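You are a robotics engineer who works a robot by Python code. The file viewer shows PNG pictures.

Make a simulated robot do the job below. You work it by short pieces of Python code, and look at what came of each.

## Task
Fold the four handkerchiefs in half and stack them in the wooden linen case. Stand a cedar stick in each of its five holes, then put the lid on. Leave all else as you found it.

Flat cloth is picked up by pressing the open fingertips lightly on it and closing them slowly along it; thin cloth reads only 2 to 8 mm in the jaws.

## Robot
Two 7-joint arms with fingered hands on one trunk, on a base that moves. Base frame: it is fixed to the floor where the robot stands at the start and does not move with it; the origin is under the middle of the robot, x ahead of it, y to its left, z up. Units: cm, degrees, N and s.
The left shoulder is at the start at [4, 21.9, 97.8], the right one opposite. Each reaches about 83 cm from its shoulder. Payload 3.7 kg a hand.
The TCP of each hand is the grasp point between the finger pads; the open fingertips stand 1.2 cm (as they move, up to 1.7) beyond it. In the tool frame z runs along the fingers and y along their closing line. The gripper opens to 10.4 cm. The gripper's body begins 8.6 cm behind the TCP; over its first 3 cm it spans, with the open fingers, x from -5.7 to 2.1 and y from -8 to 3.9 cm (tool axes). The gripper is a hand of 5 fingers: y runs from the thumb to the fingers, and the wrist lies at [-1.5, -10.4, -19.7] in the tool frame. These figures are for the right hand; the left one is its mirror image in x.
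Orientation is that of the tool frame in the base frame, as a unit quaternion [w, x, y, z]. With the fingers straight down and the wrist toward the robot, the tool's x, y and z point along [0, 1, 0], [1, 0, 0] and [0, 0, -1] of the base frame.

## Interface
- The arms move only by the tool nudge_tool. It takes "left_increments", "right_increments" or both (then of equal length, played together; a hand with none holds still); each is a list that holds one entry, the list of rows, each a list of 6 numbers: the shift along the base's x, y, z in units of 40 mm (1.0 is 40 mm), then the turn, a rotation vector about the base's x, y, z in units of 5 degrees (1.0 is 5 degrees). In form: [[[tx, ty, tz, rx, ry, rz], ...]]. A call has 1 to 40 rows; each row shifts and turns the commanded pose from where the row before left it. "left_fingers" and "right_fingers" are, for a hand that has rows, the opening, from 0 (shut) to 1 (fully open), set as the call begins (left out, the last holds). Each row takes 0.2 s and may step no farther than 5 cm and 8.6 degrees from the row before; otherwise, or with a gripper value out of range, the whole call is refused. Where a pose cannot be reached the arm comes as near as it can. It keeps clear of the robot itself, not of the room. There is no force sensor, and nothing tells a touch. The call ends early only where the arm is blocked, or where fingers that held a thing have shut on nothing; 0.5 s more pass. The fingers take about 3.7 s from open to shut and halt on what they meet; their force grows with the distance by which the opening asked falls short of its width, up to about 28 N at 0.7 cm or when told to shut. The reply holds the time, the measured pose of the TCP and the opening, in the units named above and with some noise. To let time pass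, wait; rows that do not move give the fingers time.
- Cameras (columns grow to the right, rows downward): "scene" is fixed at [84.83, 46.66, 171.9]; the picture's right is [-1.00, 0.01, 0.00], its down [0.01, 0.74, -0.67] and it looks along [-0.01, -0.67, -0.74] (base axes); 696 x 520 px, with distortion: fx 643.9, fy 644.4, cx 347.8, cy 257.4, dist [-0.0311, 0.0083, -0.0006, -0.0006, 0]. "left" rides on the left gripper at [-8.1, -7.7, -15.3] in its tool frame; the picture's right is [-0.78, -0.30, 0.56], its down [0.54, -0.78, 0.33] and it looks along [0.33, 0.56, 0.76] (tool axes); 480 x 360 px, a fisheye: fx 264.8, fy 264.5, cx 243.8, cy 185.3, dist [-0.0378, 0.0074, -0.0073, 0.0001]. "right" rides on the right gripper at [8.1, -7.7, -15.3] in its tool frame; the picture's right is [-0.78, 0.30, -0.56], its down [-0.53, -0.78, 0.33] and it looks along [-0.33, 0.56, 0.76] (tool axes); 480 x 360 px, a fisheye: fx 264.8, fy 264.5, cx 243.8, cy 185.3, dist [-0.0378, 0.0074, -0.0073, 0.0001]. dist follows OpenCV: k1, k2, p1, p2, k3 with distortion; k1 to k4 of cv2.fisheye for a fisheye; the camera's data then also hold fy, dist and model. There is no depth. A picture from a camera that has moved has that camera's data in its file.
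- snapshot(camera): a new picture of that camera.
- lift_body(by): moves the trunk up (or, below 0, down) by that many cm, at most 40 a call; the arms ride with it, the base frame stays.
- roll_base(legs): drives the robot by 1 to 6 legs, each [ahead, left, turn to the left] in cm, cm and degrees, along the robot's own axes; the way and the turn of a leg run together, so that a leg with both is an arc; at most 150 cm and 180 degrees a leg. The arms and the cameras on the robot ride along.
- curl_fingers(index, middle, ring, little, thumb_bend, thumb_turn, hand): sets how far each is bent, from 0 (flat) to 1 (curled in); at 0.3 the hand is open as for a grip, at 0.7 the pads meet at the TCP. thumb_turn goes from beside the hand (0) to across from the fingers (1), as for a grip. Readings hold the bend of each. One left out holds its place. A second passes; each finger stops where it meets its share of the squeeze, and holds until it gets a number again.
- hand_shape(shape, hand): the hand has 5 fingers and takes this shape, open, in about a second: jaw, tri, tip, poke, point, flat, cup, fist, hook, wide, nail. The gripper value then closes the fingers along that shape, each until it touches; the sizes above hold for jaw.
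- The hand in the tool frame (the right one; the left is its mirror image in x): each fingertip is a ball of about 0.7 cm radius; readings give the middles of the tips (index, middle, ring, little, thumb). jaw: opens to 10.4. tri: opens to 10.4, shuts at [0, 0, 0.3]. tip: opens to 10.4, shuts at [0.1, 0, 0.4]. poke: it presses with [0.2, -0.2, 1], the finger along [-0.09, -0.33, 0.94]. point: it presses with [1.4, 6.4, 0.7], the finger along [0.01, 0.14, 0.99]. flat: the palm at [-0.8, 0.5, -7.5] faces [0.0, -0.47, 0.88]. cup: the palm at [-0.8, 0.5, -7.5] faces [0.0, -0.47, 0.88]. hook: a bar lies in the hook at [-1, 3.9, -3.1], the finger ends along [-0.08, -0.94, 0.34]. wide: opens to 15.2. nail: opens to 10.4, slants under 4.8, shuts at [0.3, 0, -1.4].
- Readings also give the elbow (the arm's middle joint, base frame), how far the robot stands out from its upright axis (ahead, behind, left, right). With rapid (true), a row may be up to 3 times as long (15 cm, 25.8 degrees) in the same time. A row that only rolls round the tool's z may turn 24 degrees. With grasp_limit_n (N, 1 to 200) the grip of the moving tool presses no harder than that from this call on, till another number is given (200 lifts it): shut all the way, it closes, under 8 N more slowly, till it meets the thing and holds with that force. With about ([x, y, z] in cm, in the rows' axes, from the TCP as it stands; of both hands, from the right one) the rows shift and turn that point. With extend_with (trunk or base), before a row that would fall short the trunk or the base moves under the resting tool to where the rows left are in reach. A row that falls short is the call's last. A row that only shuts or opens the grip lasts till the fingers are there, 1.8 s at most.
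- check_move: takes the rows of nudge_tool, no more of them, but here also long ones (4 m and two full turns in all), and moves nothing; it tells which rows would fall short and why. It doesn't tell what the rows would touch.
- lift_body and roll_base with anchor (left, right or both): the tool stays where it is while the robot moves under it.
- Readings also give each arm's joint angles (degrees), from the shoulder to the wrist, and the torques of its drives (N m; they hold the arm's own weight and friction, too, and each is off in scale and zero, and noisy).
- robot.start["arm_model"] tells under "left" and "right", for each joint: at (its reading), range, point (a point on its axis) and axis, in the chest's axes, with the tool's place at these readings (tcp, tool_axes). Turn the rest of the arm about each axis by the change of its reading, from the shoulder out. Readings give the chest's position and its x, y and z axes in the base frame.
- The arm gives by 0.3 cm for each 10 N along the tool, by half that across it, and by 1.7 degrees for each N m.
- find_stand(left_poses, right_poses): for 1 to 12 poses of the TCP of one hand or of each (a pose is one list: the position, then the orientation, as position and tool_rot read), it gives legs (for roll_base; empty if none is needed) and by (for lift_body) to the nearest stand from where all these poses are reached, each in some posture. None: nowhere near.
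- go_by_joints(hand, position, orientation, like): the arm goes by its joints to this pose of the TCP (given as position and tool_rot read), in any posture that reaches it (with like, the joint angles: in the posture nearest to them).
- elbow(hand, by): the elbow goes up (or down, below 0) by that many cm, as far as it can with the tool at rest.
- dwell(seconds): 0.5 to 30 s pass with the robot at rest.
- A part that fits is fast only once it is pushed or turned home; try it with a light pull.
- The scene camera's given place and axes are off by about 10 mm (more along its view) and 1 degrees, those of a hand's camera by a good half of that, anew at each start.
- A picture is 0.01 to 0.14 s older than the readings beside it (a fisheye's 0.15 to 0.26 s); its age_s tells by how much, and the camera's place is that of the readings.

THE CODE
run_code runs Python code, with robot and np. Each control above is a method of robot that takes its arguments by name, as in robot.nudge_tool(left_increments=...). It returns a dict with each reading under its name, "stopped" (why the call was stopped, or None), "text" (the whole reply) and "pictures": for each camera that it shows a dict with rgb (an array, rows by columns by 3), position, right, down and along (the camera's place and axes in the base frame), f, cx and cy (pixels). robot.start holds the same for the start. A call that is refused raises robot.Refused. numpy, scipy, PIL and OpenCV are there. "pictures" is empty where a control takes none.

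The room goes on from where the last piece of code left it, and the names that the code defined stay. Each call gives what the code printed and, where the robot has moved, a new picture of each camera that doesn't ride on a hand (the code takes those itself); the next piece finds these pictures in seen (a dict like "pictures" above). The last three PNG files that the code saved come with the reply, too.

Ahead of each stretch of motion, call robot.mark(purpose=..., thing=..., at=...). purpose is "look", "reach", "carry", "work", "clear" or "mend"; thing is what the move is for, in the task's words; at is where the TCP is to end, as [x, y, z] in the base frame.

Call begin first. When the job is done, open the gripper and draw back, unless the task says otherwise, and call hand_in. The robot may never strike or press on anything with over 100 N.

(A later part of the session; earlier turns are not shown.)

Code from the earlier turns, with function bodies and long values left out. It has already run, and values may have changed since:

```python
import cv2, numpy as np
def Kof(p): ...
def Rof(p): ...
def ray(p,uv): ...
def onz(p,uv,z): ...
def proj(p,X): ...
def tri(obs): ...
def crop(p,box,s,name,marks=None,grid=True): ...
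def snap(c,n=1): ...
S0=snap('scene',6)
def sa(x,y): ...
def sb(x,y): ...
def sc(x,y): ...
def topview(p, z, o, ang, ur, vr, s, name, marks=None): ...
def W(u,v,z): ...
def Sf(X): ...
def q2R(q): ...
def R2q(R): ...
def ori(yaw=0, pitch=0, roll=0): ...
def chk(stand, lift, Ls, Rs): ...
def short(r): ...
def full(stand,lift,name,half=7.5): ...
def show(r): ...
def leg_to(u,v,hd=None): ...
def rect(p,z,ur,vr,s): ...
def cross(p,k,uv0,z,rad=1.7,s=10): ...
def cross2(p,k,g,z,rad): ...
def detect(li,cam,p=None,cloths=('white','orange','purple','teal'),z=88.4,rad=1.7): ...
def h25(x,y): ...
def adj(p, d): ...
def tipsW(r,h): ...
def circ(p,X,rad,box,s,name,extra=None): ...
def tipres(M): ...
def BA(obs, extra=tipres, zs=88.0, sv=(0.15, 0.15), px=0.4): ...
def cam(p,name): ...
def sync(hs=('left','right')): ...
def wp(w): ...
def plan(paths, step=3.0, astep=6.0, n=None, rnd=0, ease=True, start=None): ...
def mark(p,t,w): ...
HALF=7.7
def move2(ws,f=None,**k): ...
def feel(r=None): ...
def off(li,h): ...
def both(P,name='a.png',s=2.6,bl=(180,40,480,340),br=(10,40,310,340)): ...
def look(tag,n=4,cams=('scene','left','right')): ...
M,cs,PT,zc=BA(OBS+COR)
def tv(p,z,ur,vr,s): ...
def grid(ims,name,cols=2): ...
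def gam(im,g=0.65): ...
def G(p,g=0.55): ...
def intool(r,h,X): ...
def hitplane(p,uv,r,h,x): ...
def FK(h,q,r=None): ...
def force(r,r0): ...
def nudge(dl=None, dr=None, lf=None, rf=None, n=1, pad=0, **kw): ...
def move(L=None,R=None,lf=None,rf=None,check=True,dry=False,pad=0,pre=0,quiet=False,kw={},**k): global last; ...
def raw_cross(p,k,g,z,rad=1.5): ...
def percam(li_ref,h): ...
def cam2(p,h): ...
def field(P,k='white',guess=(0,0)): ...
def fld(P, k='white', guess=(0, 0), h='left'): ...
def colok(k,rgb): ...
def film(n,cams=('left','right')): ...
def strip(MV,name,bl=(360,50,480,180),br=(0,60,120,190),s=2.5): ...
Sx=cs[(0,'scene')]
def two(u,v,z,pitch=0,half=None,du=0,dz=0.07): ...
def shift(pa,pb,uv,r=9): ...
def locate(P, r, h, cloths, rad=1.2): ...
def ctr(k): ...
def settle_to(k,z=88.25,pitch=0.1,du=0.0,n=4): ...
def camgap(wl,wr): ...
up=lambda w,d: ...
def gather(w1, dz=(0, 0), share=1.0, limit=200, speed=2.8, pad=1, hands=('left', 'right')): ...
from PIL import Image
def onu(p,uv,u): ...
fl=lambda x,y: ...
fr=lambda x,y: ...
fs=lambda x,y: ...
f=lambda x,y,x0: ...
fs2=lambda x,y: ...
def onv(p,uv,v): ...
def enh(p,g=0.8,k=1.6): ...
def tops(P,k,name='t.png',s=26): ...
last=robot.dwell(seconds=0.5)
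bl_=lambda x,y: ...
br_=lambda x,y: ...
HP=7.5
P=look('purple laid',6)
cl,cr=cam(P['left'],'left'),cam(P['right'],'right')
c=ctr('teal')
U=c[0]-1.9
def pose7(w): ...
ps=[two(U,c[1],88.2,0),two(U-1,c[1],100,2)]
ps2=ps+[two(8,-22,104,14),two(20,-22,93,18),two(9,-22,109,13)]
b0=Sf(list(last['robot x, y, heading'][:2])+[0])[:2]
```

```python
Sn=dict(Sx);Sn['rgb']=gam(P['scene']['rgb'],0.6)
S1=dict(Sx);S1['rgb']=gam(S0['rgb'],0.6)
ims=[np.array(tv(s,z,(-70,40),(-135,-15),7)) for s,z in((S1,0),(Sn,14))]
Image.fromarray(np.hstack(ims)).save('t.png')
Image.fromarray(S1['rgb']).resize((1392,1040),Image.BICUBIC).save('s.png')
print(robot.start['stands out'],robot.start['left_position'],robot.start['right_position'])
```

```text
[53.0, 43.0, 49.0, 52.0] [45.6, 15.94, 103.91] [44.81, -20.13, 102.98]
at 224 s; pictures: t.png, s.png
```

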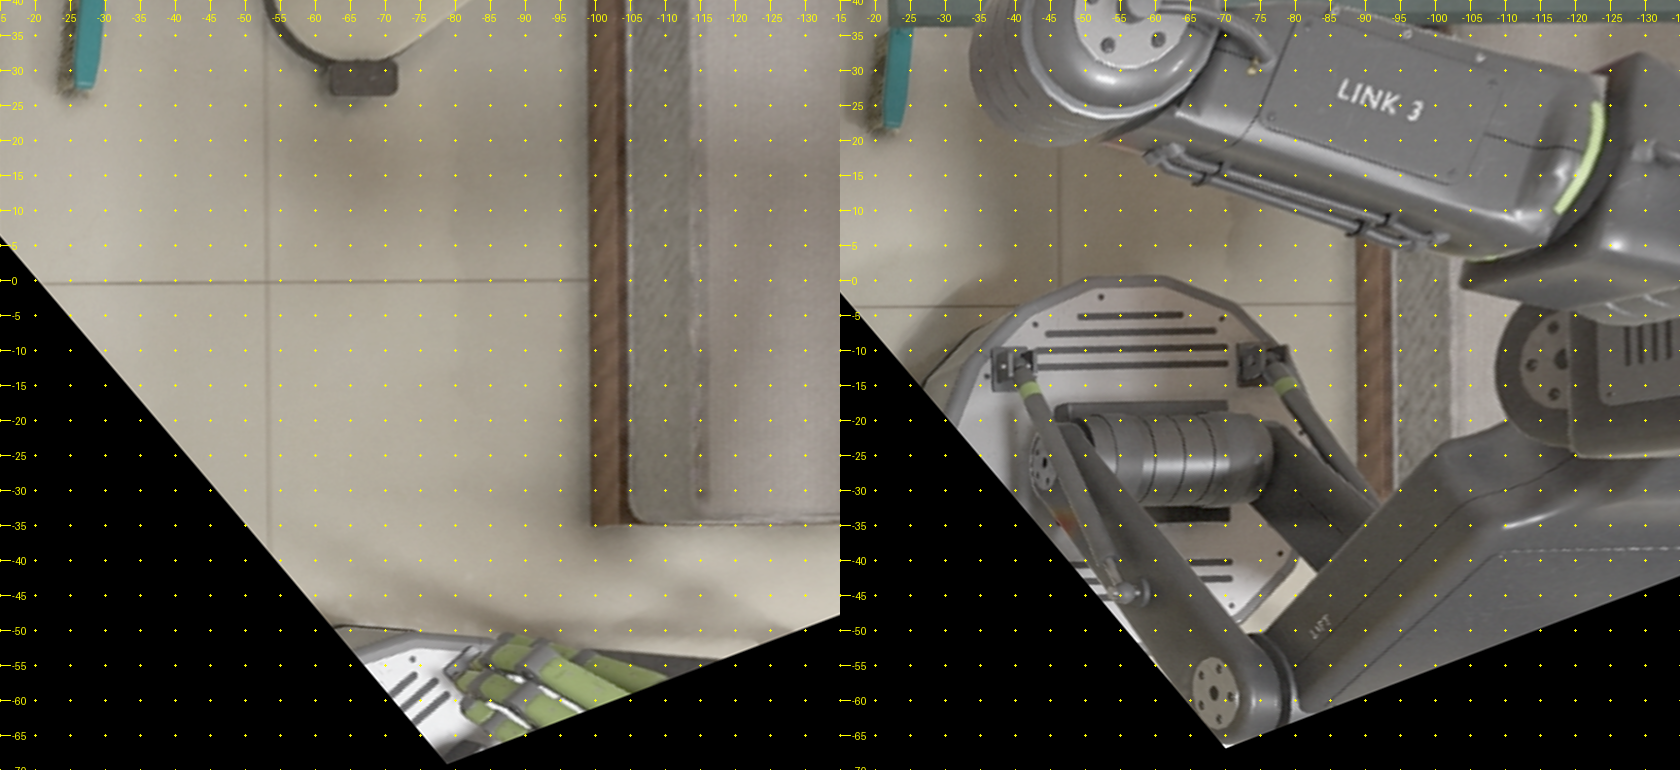

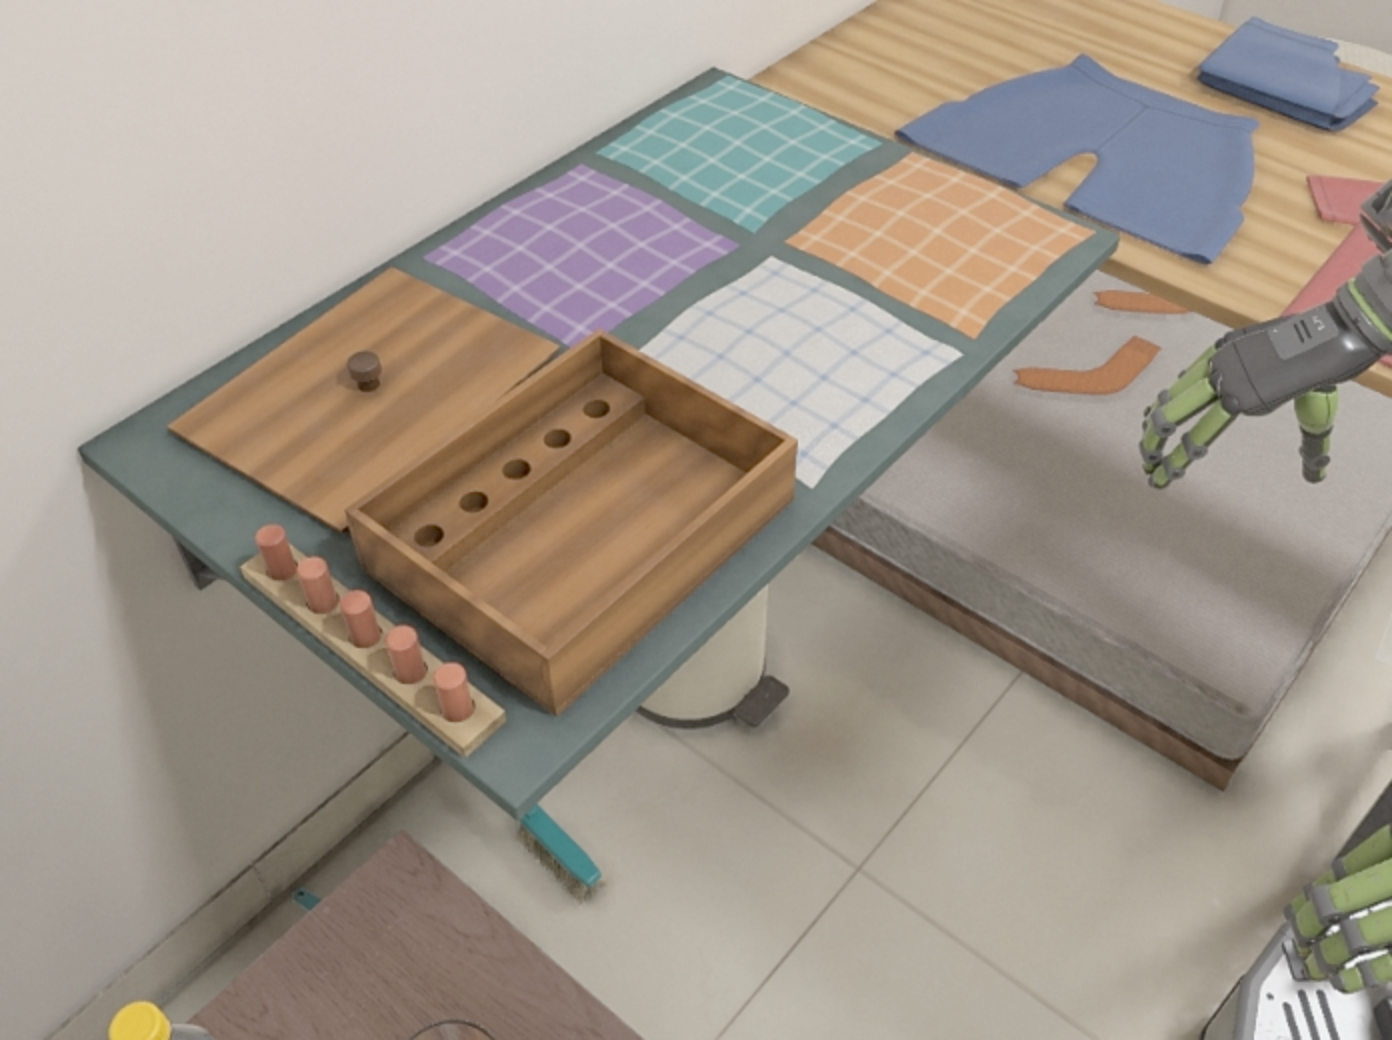

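```python
for b in ((-22,-62),(-22,-64),(-20,-60),(-23,-65)):
    d=np.array(b)-b0
    ws=[(30-d[0],-55-d[1],102,5),(U-3-d[0],c[1]+1.5-d[1],97,1),(U+1-d[0],c[1]-d[1],88,0),(U-1-d[0],c[1]-d[1],101,3)]
    print(b,end=' ');move2(ws,dry=True,step=4.5,rnd=3)
    ws=[(8-d[0],-22-d[1],108,14),(8-d[0],-22-d[1],103,15),(20-d[0],-22-d[1],93,18)]
    print('   case',end=' ');move2(ws,dry=True,step=4.5,rnd=3)
```

```text
(-22, -62) CHECK 18 every row is in reach
   case CHECK 11 right hand would fall short: row 4, 5, 6, 8, 9, 10, 11 (row 4: joint 2 at its end (1 is at the shoulder); short by 1.2 cm and 0.0 degrees; no clear posture reaches the last pose from here; it does with the base 7.1 cm ahead and 7.1 to the left; it does with the tool turned by [24.0, -16.0, -9.0] degrees about the base axes; with extend_with the robot looks for a place from which the rows are in reach)
(-22, -64) CHECK 17 every row is in reach
   case CHECK 11 right hand would fall short: row 4, 5, 6, 7, 8, 9, 10, 11 (row 4: joint 2 at its end (1 is at the shoulder); short by 2.8 cm and 1.0 degrees; no clear posture reaches the last pose from here; it does with the base 7.1 cm ahead and 7.1 to the left; it does with the tool turned by [24.0, -16.0, -9.0] degrees about the base axes; with extend_with the robot looks for a place from which the rows are in reach)
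(-20, -60) CHECK 18 every row is in reach
   case CHECK 11 right hand would fall short: row 5, 6, 9, 10, 11 (row 5: the arm would meet the robot's body; short by 3.5 cm and 1.0 degrees; no clear posture reaches the last pose from here; it does with the base 7.1 cm ahead and 7.1 to the left; it does with the tool turned by [12.0, -8.0, -5.0] degrees about the base axes; with extend_with the robot looks for a place from which the rows are in reach)
(-23, -65) CHECK 17 every row is in reach
   case CHECK 11 right hand would fall short: row 4, 5, 6, 7, 8, 9, 10, 11 (row 4: joint 2 at its end (1 is at the shoulder); short by 3.6 cm and 1.0 degrees; no clear posture reaches the last pose from here; it does with the base 0.0 cm ahead and 10.0 to the left; it does with the tool turned by [24.0, -16.0, -9.0] degrees about the base axes; with extend_with the robot looks for a place from which the rows are in reach)
at 224 s; pictures: scene
```

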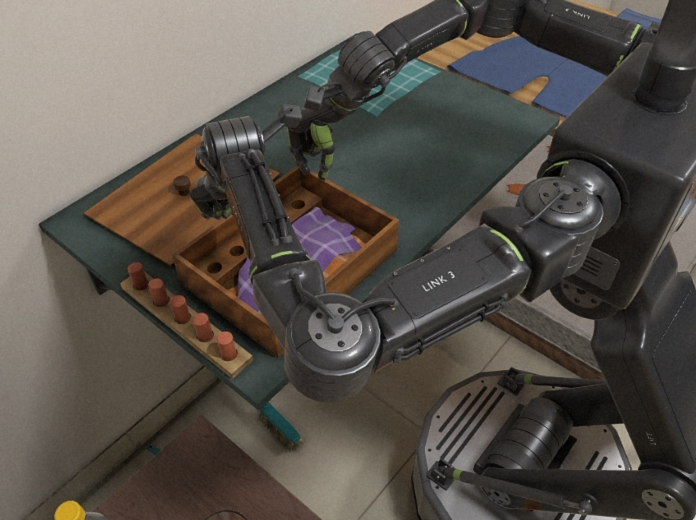

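```python
mark('reach','teal handkerchief',(U,c[1]+HALF,88.2))
last=robot.roll_base(legs=[leg_to(-22.5,-64)]);sync();show(last)
Ps=look('rolled',4,cams=('scene',))
ws=[(33,-58,101,4),(U-3,c[1]+2,96,1),(U,c[1],92.5,0),(U,c[1],89.3,0)]
move2(ws,f=0.77,step=3,rnd=3)
P=look('teal hover');free=last
TR={h:locate(P,last,h,('teal',)) for h in('left','right')}
feel();both(P)
crop(enh(P['scene'],0.7,1.3),(200,180,400,340),6,'s.png')
```

```text
stopped None t 225.6 base [39.03, -34.91, -39.3] baseS [-22.52 -63.71] chest z 117.31
  left [ 23.05 -27.89 102.44] ypr [-5.97  8.76 -8.88] w 2.09 q [91.8, 77.5, -81.0, 105.8, 89.5, -71.1, 25.5]
  right [ 22.98 -43.34 102.43] ypr [6.   9.28 8.8 ] w 1.86 q [99.4, -9.7, -89.7, 75.9, -107.5, 79.5, -93.4]
stopped None t 230.8 base [39.03, -34.9, -39.3] baseS [-22.53 -63.7 ] chest z 117.33
  left [ 45.06 -72.98  89.26] ypr [-6.15 -0.01 -8.65] w 8.09 q [79.8, -11.3, -86.5, 30.7, 61.3, -50.1, 45.8]
  right [ 44.98 -88.14  89.38] ypr [ 5.88 -0.18  8.98] w 8.13 q [81.0, 39.9, -90.4, 63.8, -100.5, 43.6, -154.4]
left 14 rms 0.15 true [ 44.94 -73.06  89.26] [-6.13  0.12 -8.86] true-told [-0.12 -0.08 -0.  ] [ 0.02  0.13 -0.21]
right 16 rms 0.17 true [ 45.08 -88.3   89.4 ] [ 5.73 -0.37  8.89] true-told [ 0.1  -0.16  0.02] [-0.15 -0.19 -0.08]
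  left err [ 0.09 -0.23 -0.04] tipz [88.82 93.76 94.35 94.87 89.  ] bend [0.39, 0.93, 0.95, 0.96, 0.39, 0.99] tq [18.67, 0.21, 2.73, 1.33, -0.29, 0.56, 0.0]
  right err [0.02 0.01 0.01] tipz [89.07 93.91 94.52 94.97 89.04] bend [0.39, 0.93, 0.95, 0.96, 0.38, 0.99] tq [13.04, 1.66, 5.57, -0.67, -0.15, -0.54, 0.23]
at 231 s; pictures: scene, a.png, s.png
```

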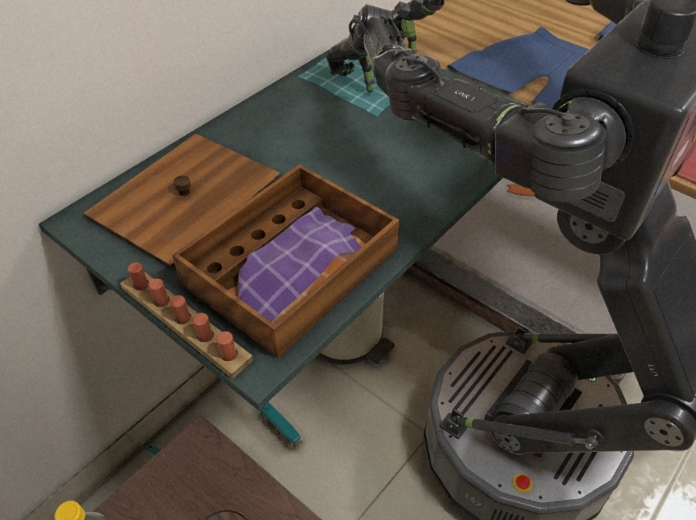

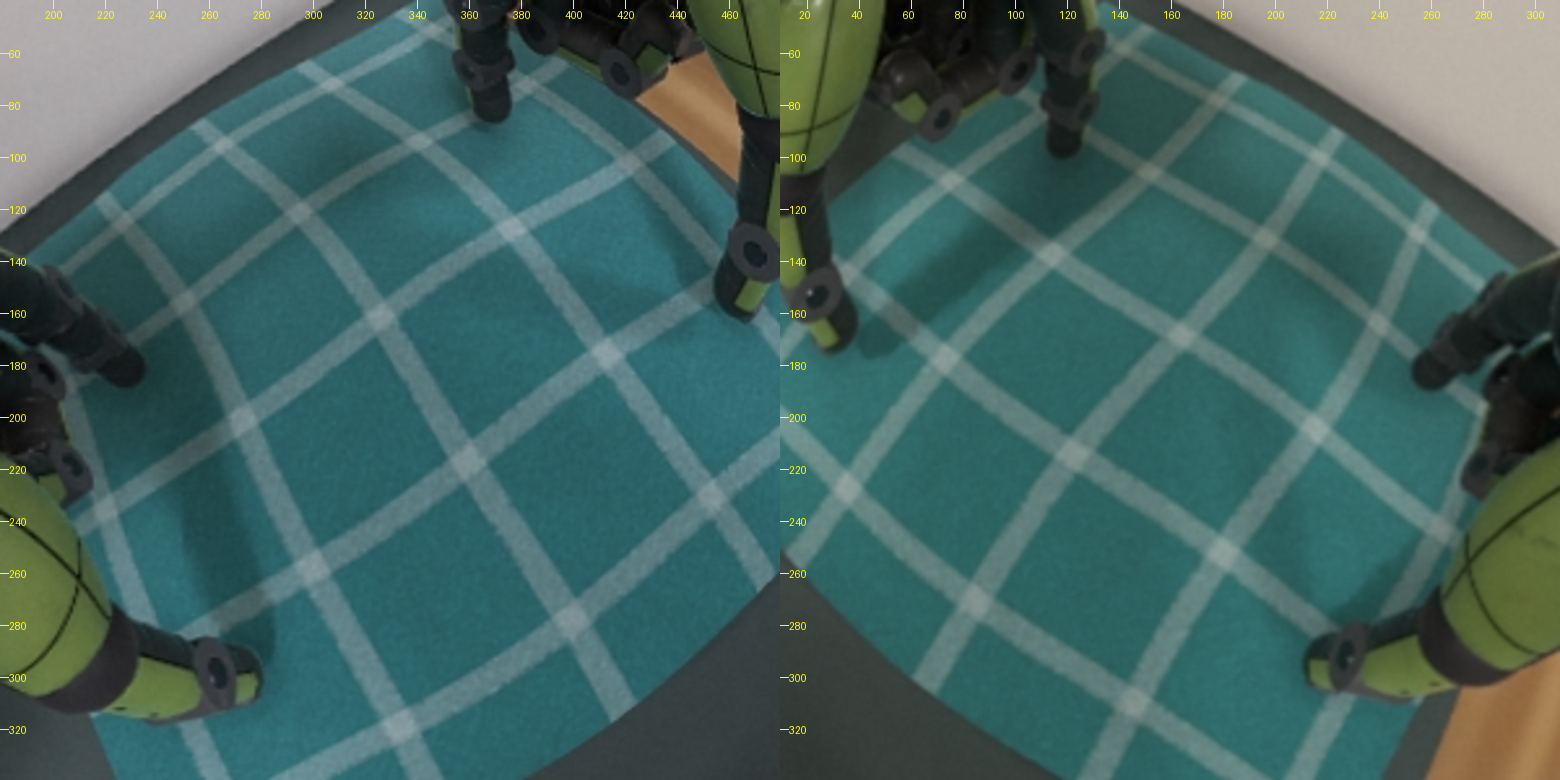

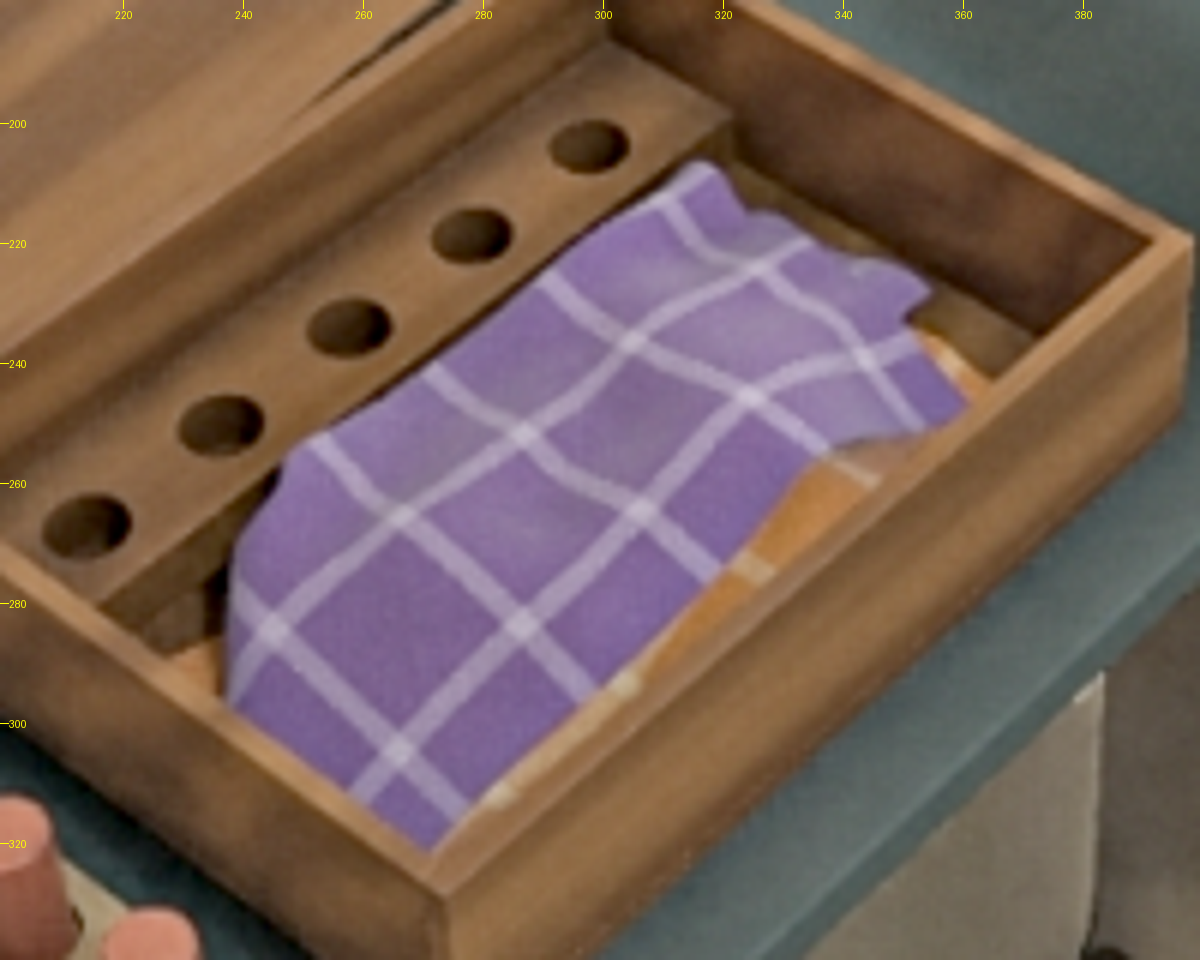

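```python
settle_to('teal',z=88.08,pitch=0.0,du=-1.9,n=4)
P=look('teal touch')
TR={h:locate(P,last,h,('teal',)) for h in('left','right')}
print([(h,(Sf(tipsW(last,h)[0])-c)[:2].round(1),(Sf(tipsW(last,h)[4])-c)[:2].round(1)) for h in('left','right')])
```

```text
stopped None t 232.6 base [39.04, -34.9, -39.3] baseS [-22.52 -63.69] chest z 117.33
  left [ 44.97 -72.42  88.13] ypr [-6.14 -0.12 -8.69] w 8.09 q [78.6, -10.2, -86.8, 31.9, 60.3, -49.2, 46.4]
  right [ 44.9  -88.01  88.09] ypr [ 5.88 -0.14  9.13] w 7.68 q [79.7, 39.4, -90.6, 63.0, -100.8, 42.4, -154.4]
  left err [-0.01  0.01  0.01] tipz [87.74 92.63 93.22 93.73 87.86] bend [0.38, 0.93, 0.95, 0.96, 0.39, 0.99] tq [17.76, -0.57, 2.4, 0.97, -0.28, 0.16, -0.07]
  right err [ 0.05 -0.01  0.04] tipz [87.78 92.62 93.22 93.67 87.84] bend [0.39, 0.93, 0.95, 0.96, 0.41, 0.99] tq [11.69, 0.87, 5.07, -0.66, -0.06, -0.45, 0.15]
left dtq [-0.91 -0.78 -0.33 -0.36  0.01 -0.4  -0.07] F 2.4 at y 0.8
right dtq [-1.35 -0.79 -0.5   0.01  0.09  0.09 -0.08] F 1.1 at y 5.6
left 14 rms 0.19 true [ 44.91 -72.58  88.13] [-6.06 -0.05 -8.88] true-told [-0.06 -0.16 -0.  ] [ 0.08  0.06 -0.19]
right 16 rms 0.19 true [ 44.9  -88.06  88.14] [ 5.78 -0.2   9.09] true-told [-0.   -0.05  0.05] [-0.1  -0.07 -0.05]
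[('left', array([2.9, 7.5]), array([-6.7,  8.5])), ('right', array([ 2.7, -7. ]), array([-6.8, -8. ]))]
at 233 s; pictures: scene
```

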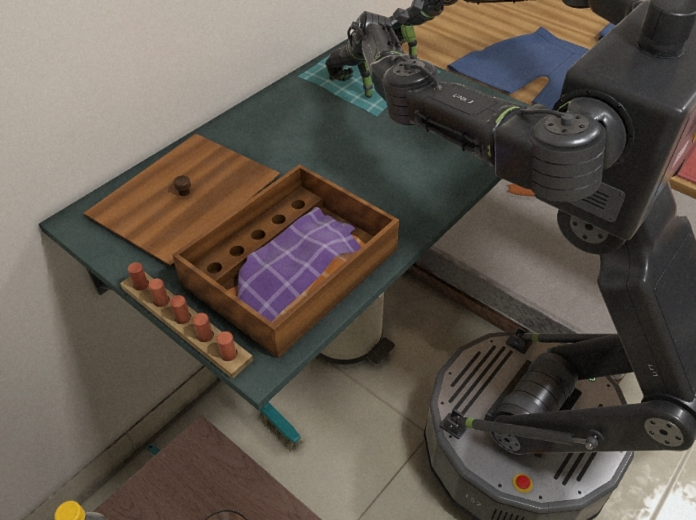

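```python
mark('work','teal handkerchief',(43.1,c[1]+HALF,88.15))
gather(4.4,dz=(0.1,0.1),speed=2.6,limit=9);feel();force(last,free)
P=look('teal g1');both({k:enh(P[k],0.7,1.5) for k in P});tops(P,'teal')
```

```text
stopped stopped in row 6 (left hand): the held thing left the tool; the commanded pose is now the measured one t 234.2 base [39.04, -34.9, -39.3] baseS [-22.52 -63.69] chest z 117.22
  left [ 43.61 -72.23  88.23] ypr [-6.14 -0.12 -8.69] w 4.26 q [79.9, -5.9, -91.0, 41.6, 60.0, -50.6, 53.6]
  right [ 43.73 -88.1   88.13] ypr [6.16 0.1  9.14] w 3.57 q [79.9, 41.6, -91.0, 67.1, -102.2, 42.7, -152.0]
  left err [0. 0. 0.] tipz [87.86 92.73 93.32 93.83 88.  ] bend [0.53, 0.93, 0.95, 0.96, 0.54, 1.0] tq [17.78, 0.57, 3.18, 0.84, -0.3, 0.22, -0.09]
  right err [0. 0. 0.] tipz [88.   92.94 93.42 94.01 87.93] bend [0.62, 0.95, 0.97, 0.98, 0.56, 1.0] tq [11.45, 1.08, 4.68, -0.97, -0.12, -0.41, 0.12]
left dtq [-0.89  0.36  0.45 -0.49 -0.01 -0.34 -0.09] F 2.1 at y -2.0
right dtq [-1.59 -0.58 -0.89 -0.3   0.03  0.13 -0.11] F 2.0 at y -2.0
[('left', array([-0.31,  7.87,  0.83]), array([-6.18,  8.46,  0.98])), ('right', array([-1.34, -7.37,  0.97]), array([-5.36, -7.76,  0.91]))]
at 234 s; pictures: scene, a.png, t.png
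```

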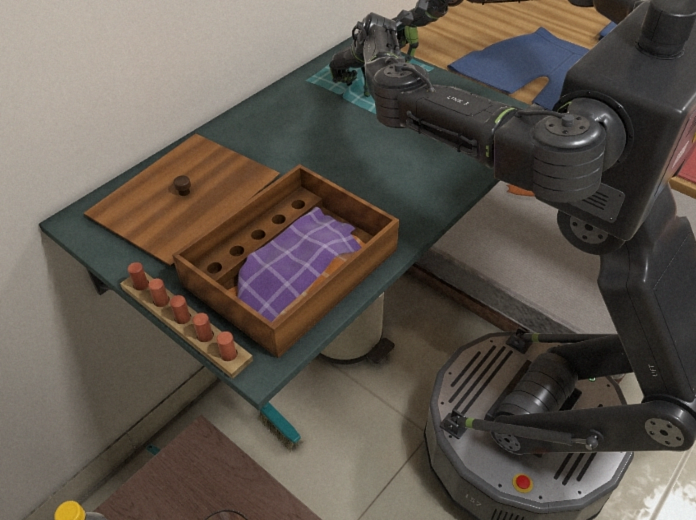

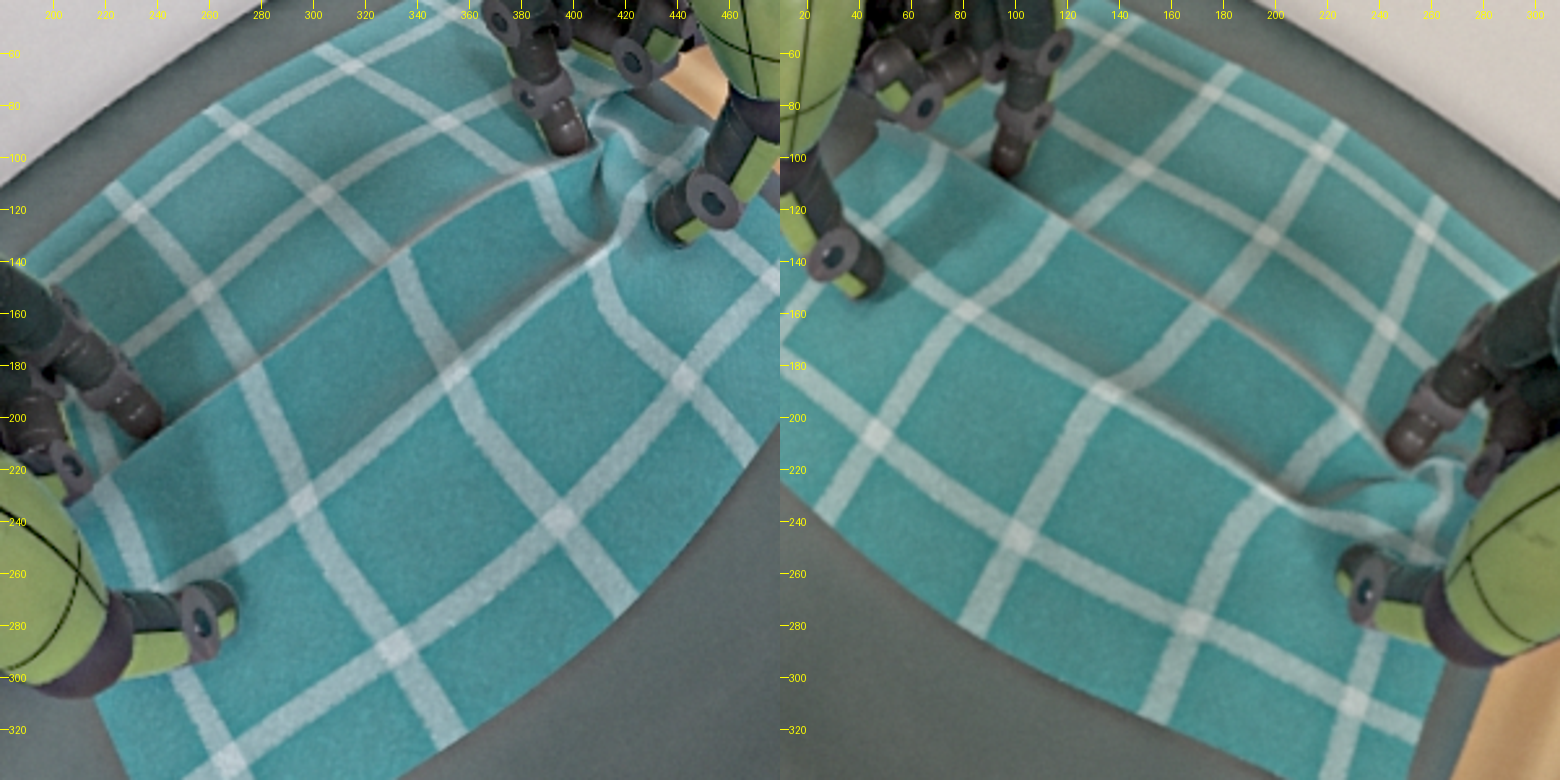

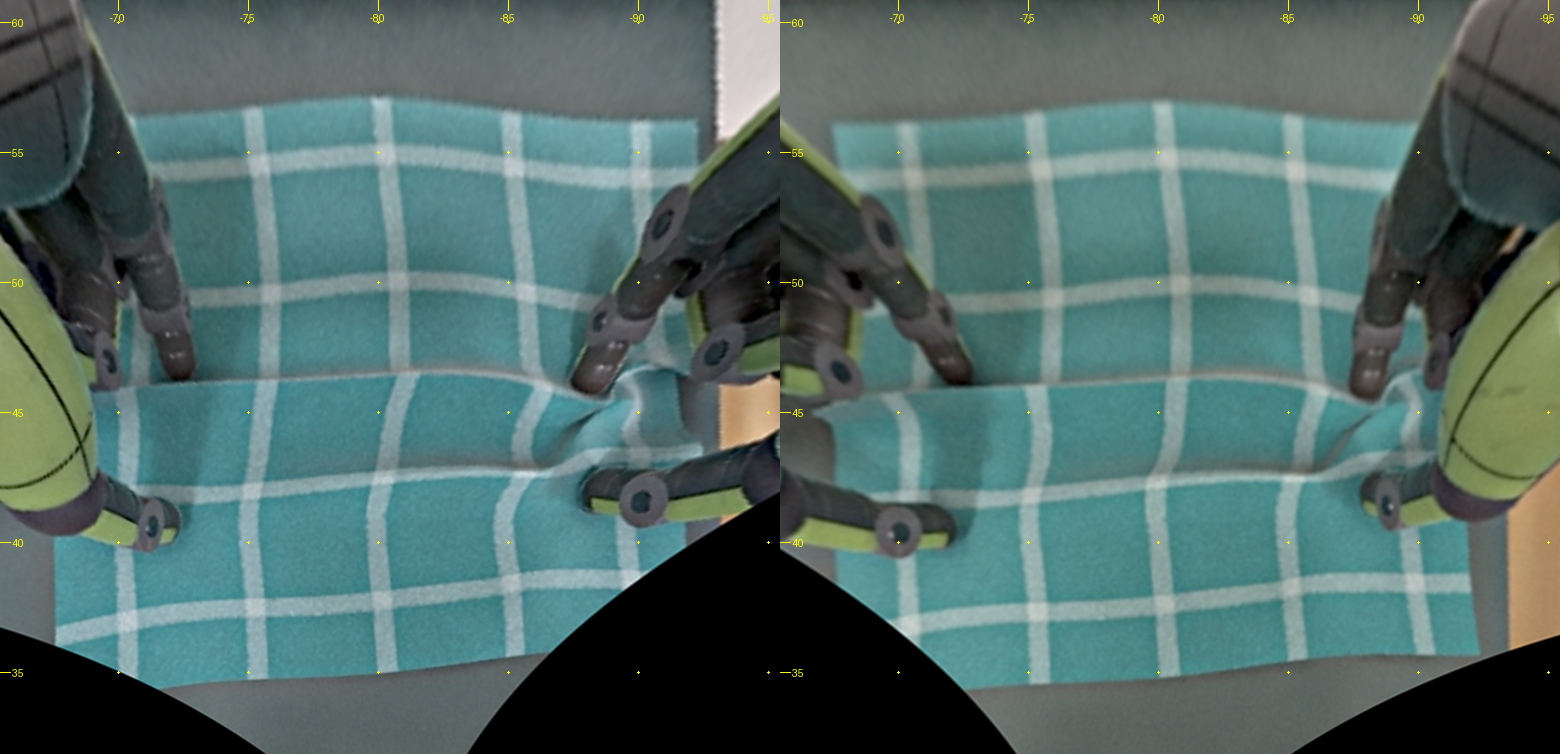

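```python
cl,cr=cam(P['left'],'left'),cam(P['right'],'right')
for nm,A,B in (('0',[(245,368),(397,255),(538,175)],[(1062,215),(1210,307),(1352,402)]),('-5',[(303,500),(457,372),(598,262)],[(967,312),(1108,390),(1268,487)]),('+5',[(203,293),(322,195),(445,122)],[(1142,170),(1268,235),(1388,330)]),('-10',[(395,645),(560,517),(683,378)],[(875,437),(1018,543),(1193,625)]),('0out',[(600,118)],[(1437,463)]),('-5out',[(665,175)],[(1432,540)])):
    for a,b in zip(A,B):
        X,e=tri([(cl,bl_(*a)),(cr,br_(*b))]);print(nm,Sf(X),e)
both({k:enh(P[k],0.7,1.5) for k in P},s=5,bl=(330,50,480,200),br=(170,150,320,300))
```

```text
0 [ 45.44 -75.76  88.33] [0.05, 0.05]
0 [ 45.91 -80.93  87.9 ] [0.04, 0.04]
0 [ 45.46 -85.77  88.13] [0.19, 0.19]
-5 [ 41.82 -75.17  87.24] [0.13, 0.13]
-5 [ 42.07 -80.09  87.94] [0.05, 0.05]
-5 [ 42.08 -84.93  88.2 ] [0.04, 0.04]
+5 [ 49.73 -75.82  86.68] [0.07, 0.07]
+5 [ 50.15 -80.79  86.85] [0.03, 0.03]
+5 [ 49.92 -85.89  86.58] [0.1, 0.1]
-10 [ 37.44 -75.28  86.95] [0.15, 0.15]
-10 [ 37.7  -80.23  86.81] [0.18, 0.18]
-10 [ 38.38 -85.11  86.95] [0.14, 0.14]
0out [ 45.4  -88.74  88.34] [0.01, 0.01]
-5out [ 43.79 -90.12  86.54] [0.26, 0.26]
at 234 s; pictures: a.png
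```

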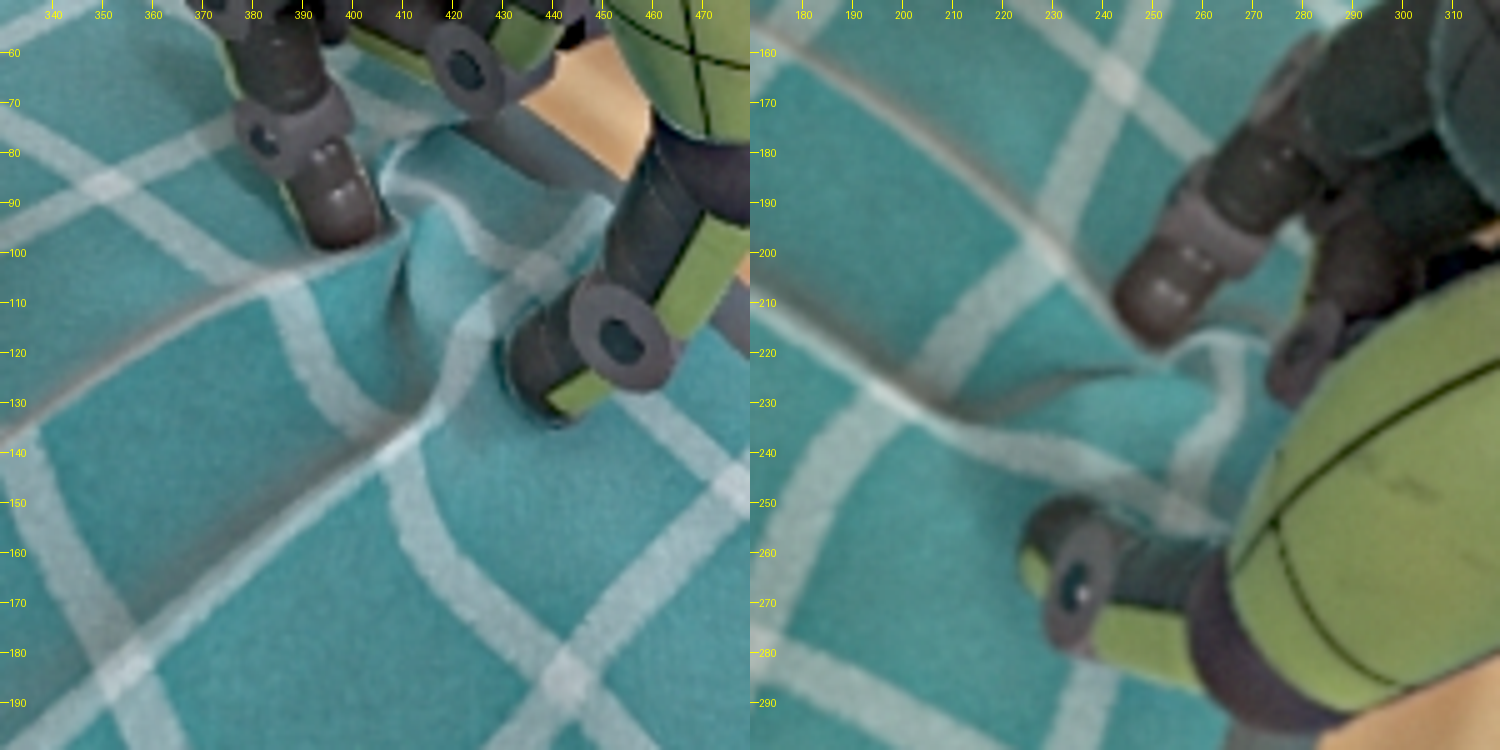

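```python
wl=lambda z:(45.2,-72.3,z,-6,0,-11); wr=lambda z:(45.2,-86.5,z,6,0,11)
print(camgap(wl(90),wr(90)))
mark('reach','teal handkerchief',(45.2,-72.3,88.3))
nudge((0.2,0,2.0),(0.4,0,2.1),n=2)
move(L=[wl(90.3)],R=[wr(90.3)],lf=0.25,rf=0.24,n=4,pad=1)
P=look('teal hop',3);both({k:enh(P[k],0.7,1.5) for k in P})
```

```text
[0.   5.44 0.  ]
stopped None t 235.3 base [39.03, -34.9, -39.3] baseS [-22.53 -63.7 ] chest z 117.22
  left [ 43.79 -72.18  90.23] ypr [-6.04 -0.   -8.65] w 4.48 q [81.6, -5.4, -89.7, 42.7, 60.7, -52.7, 53.1]
  right [ 44.15 -88.12  90.2 ] ypr [6.01 0.11 9.13] w 4.29 q [81.9, 41.6, -90.2, 67.0, -101.2, 45.0, -152.7]
stopped None t 236.9 base [39.04, -34.9, -39.3] baseS [-22.52 -63.69] chest z 117.24
  left [ 45.23 -72.27  90.28] ypr [ -6.1   -0.03 -10.76] w 2.55 q [81.0, -8.0, -87.2, 34.9, 63.7, -50.0, 46.9]
  right [ 45.17 -86.5   90.27] ypr [ 6.11  0.07 10.68] w 2.43 q [81.5, 38.7, -89.4, 63.6, -99.6, 44.7, -153.7]
at 237 s; pictures: scene, a.png
```

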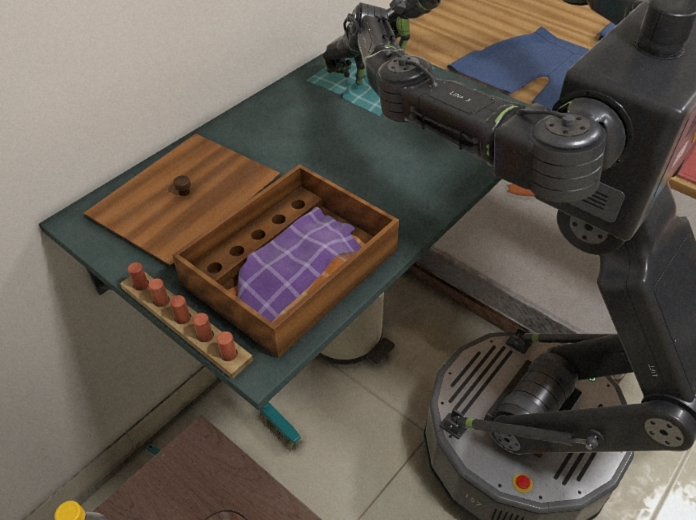

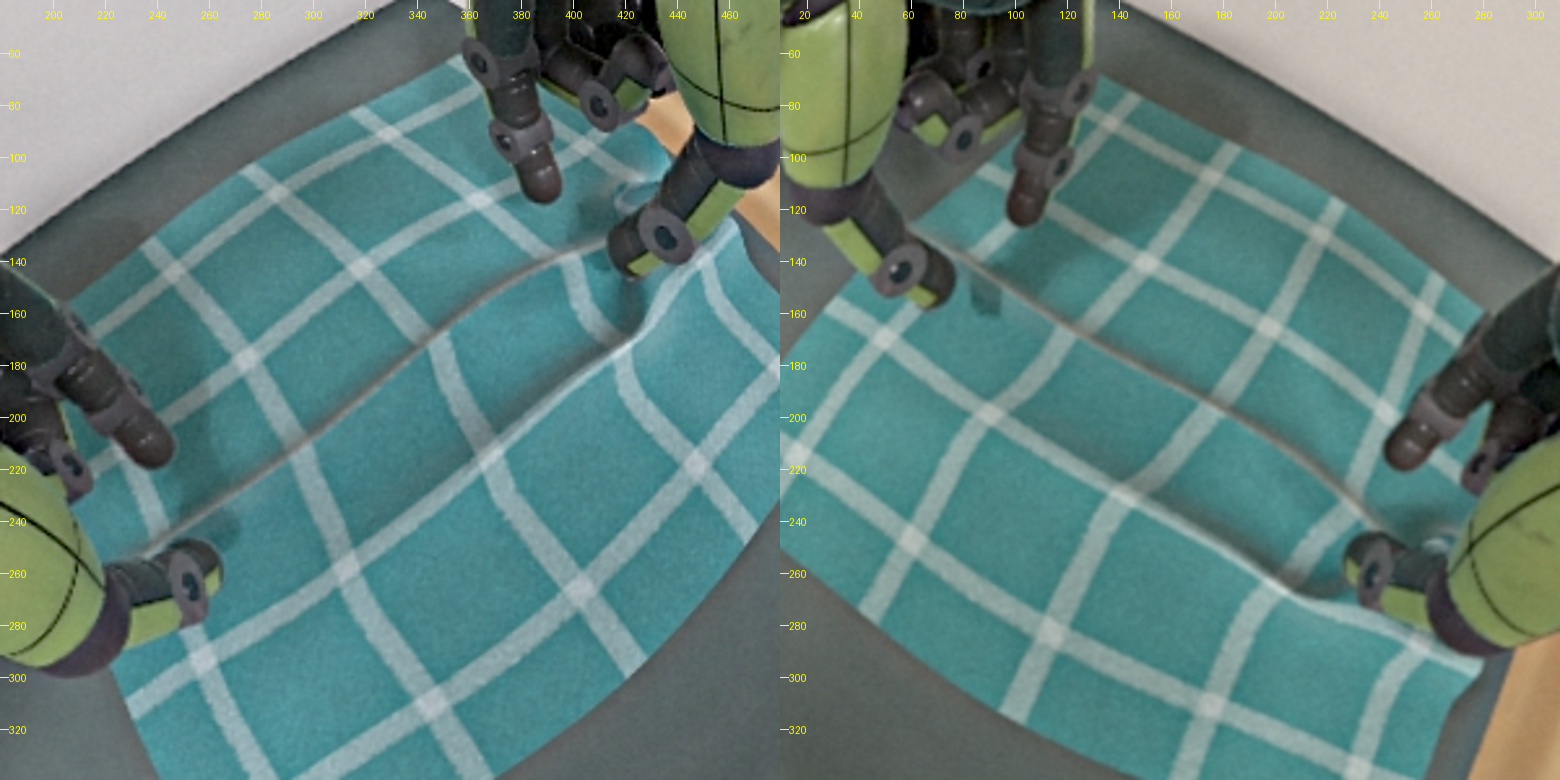

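```python
move(L=[wl(88.33)],R=[wr(88.33)],n=4,pad=1);feel();force(last,free)
P=look('teal straddle',3);both({k:enh(P[k],0.7,1.5) for k in P})
```

```text
stopped None t 238.3 base [39.04, -34.9, -39.3] baseS [-22.52 -63.69] chest z 117.24
  left [ 45.25 -72.33  88.27] ypr [ -6.1   -0.03 -10.76] w 2.58 q [78.9, -9.2, -87.2, 32.2, 62.9, -47.8, 45.9]
  right [ 45.2  -86.54  88.31] ypr [ 5.95 -0.02 10.63] w 2.58 q [79.5, 38.0, -89.6, 62.2, -99.9, 42.6, -154.3]
  left err [ 0.05 -0.03 -0.06] tipz [87.91 92.71 93.27 93.71 88.  ] bend [0.6, 0.93, 0.95, 0.96, 0.61, 1.0] tq [18.38, 0.15, 2.55, 1.66, -0.32, 0.38, -0.03]
  right err [-0.   -0.04 -0.02] tipz [87.96 92.78 93.25 93.7  88.04] bend [0.6, 0.93, 0.95, 0.96, 0.6, 1.0] tq [12.54, 0.57, 5.28, -1.18, -0.05, -0.54, 0.1]
left dtq [-0.29 -0.06 -0.18  0.33 -0.03 -0.18 -0.03] F 1.1 at y -2.5
right dtq [-0.5  -1.09 -0.29 -0.51  0.1   0.   -0.13] F -0.0 at y -261.1
at 238 s; pictures: scene, a.png
```

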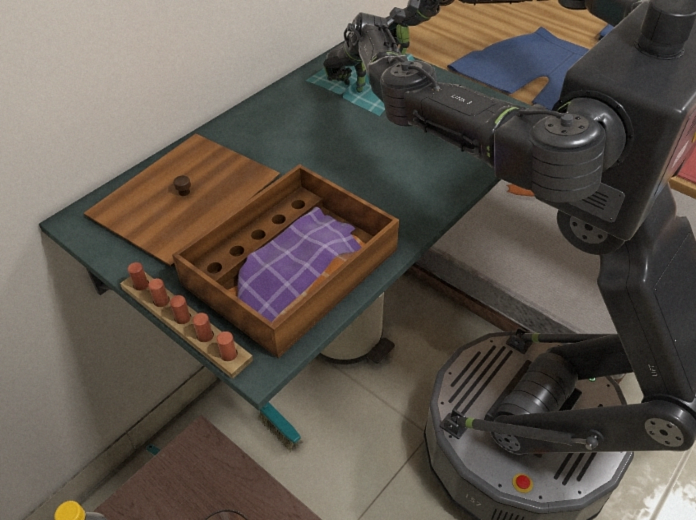

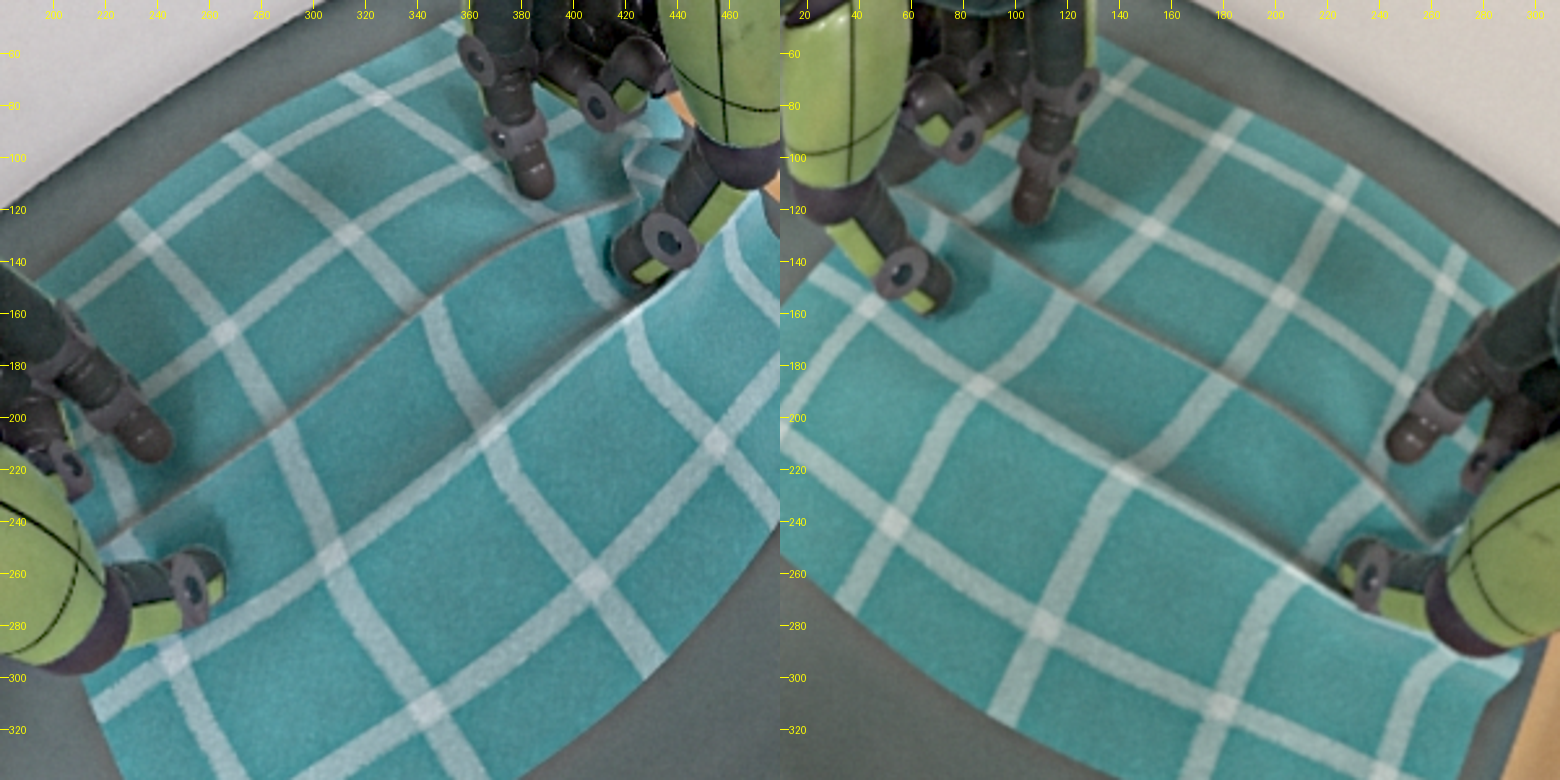

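```python
mark('work','teal handkerchief',(45.2,-72.3,91.3))
nudge((0,0,-0.06),(0,0,-0.08),lf=0,rf=0,n=3,pad=6,grasp_limit_n=7.5);feel()
Q=look('teal shut',2);both({k:enh(Q[k],0.7,1.5) for k in Q},name='b.png')
if max(last['left_grip_width'],last['right_grip_width'])<0.8:
    nudge((0,0,3),(0,0,3),n=4)
    P=look('teal lift1',3);both({k:enh(P[k],0.7,1.5) for k in P})
```

```text
stopped None t 241.8 base [39.04, -34.9, -39.3] baseS [-22.52 -63.69] chest z 117.24
  left [ 45.24 -72.32  88.34] ypr [ -6.1   -0.03 -10.76] w 0.0 q [79.0, -9.3, -87.1, 32.0, 63.0, -47.8, 45.8]
  right [ 45.25 -86.51  88.41] ypr [ 6.04 -0.08 10.72] w 0.0 q [79.6, 37.9, -89.5, 62.0, -99.8, 42.6, -154.5]
  left err [ 0.04 -0.02  0.07] tipz [87.84 93.95 94.26 94.57 87.91] bend [0.67, 1.0, 1.0, 1.0, 0.7, 1.0] tq [17.5, -0.39, 2.26, 1.16, -0.21, 0.29, -0.08]
  right err [ 0.05 -0.01  0.16] tipz [87.97 94.1  94.47 94.7  88.08] bend [0.67, 1.0, 1.0, 1.0, 0.7, 1.0] tq [11.52, 0.84, 4.39, -0.58, 0.0, -0.25, 0.13]
stopped None t 243.1 base [39.04, -34.9, -39.3] baseS [-22.52 -63.69] chest z 117.24
  left [ 45.25 -72.27  91.27] ypr [ -5.95  -0.02 -10.76] w 0.0 q [81.6, -7.7, -85.9, 35.8, 63.0, -51.3, 46.9]
  right [ 45.17 -86.51  91.22] ypr [ 6.11  0.01 10.78] w 0.0 q [82.3, 38.9, -88.9, 64.1, -99.5, 45.8, -153.6]
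at 243 s; pictures: scene, b.png, a.png
```

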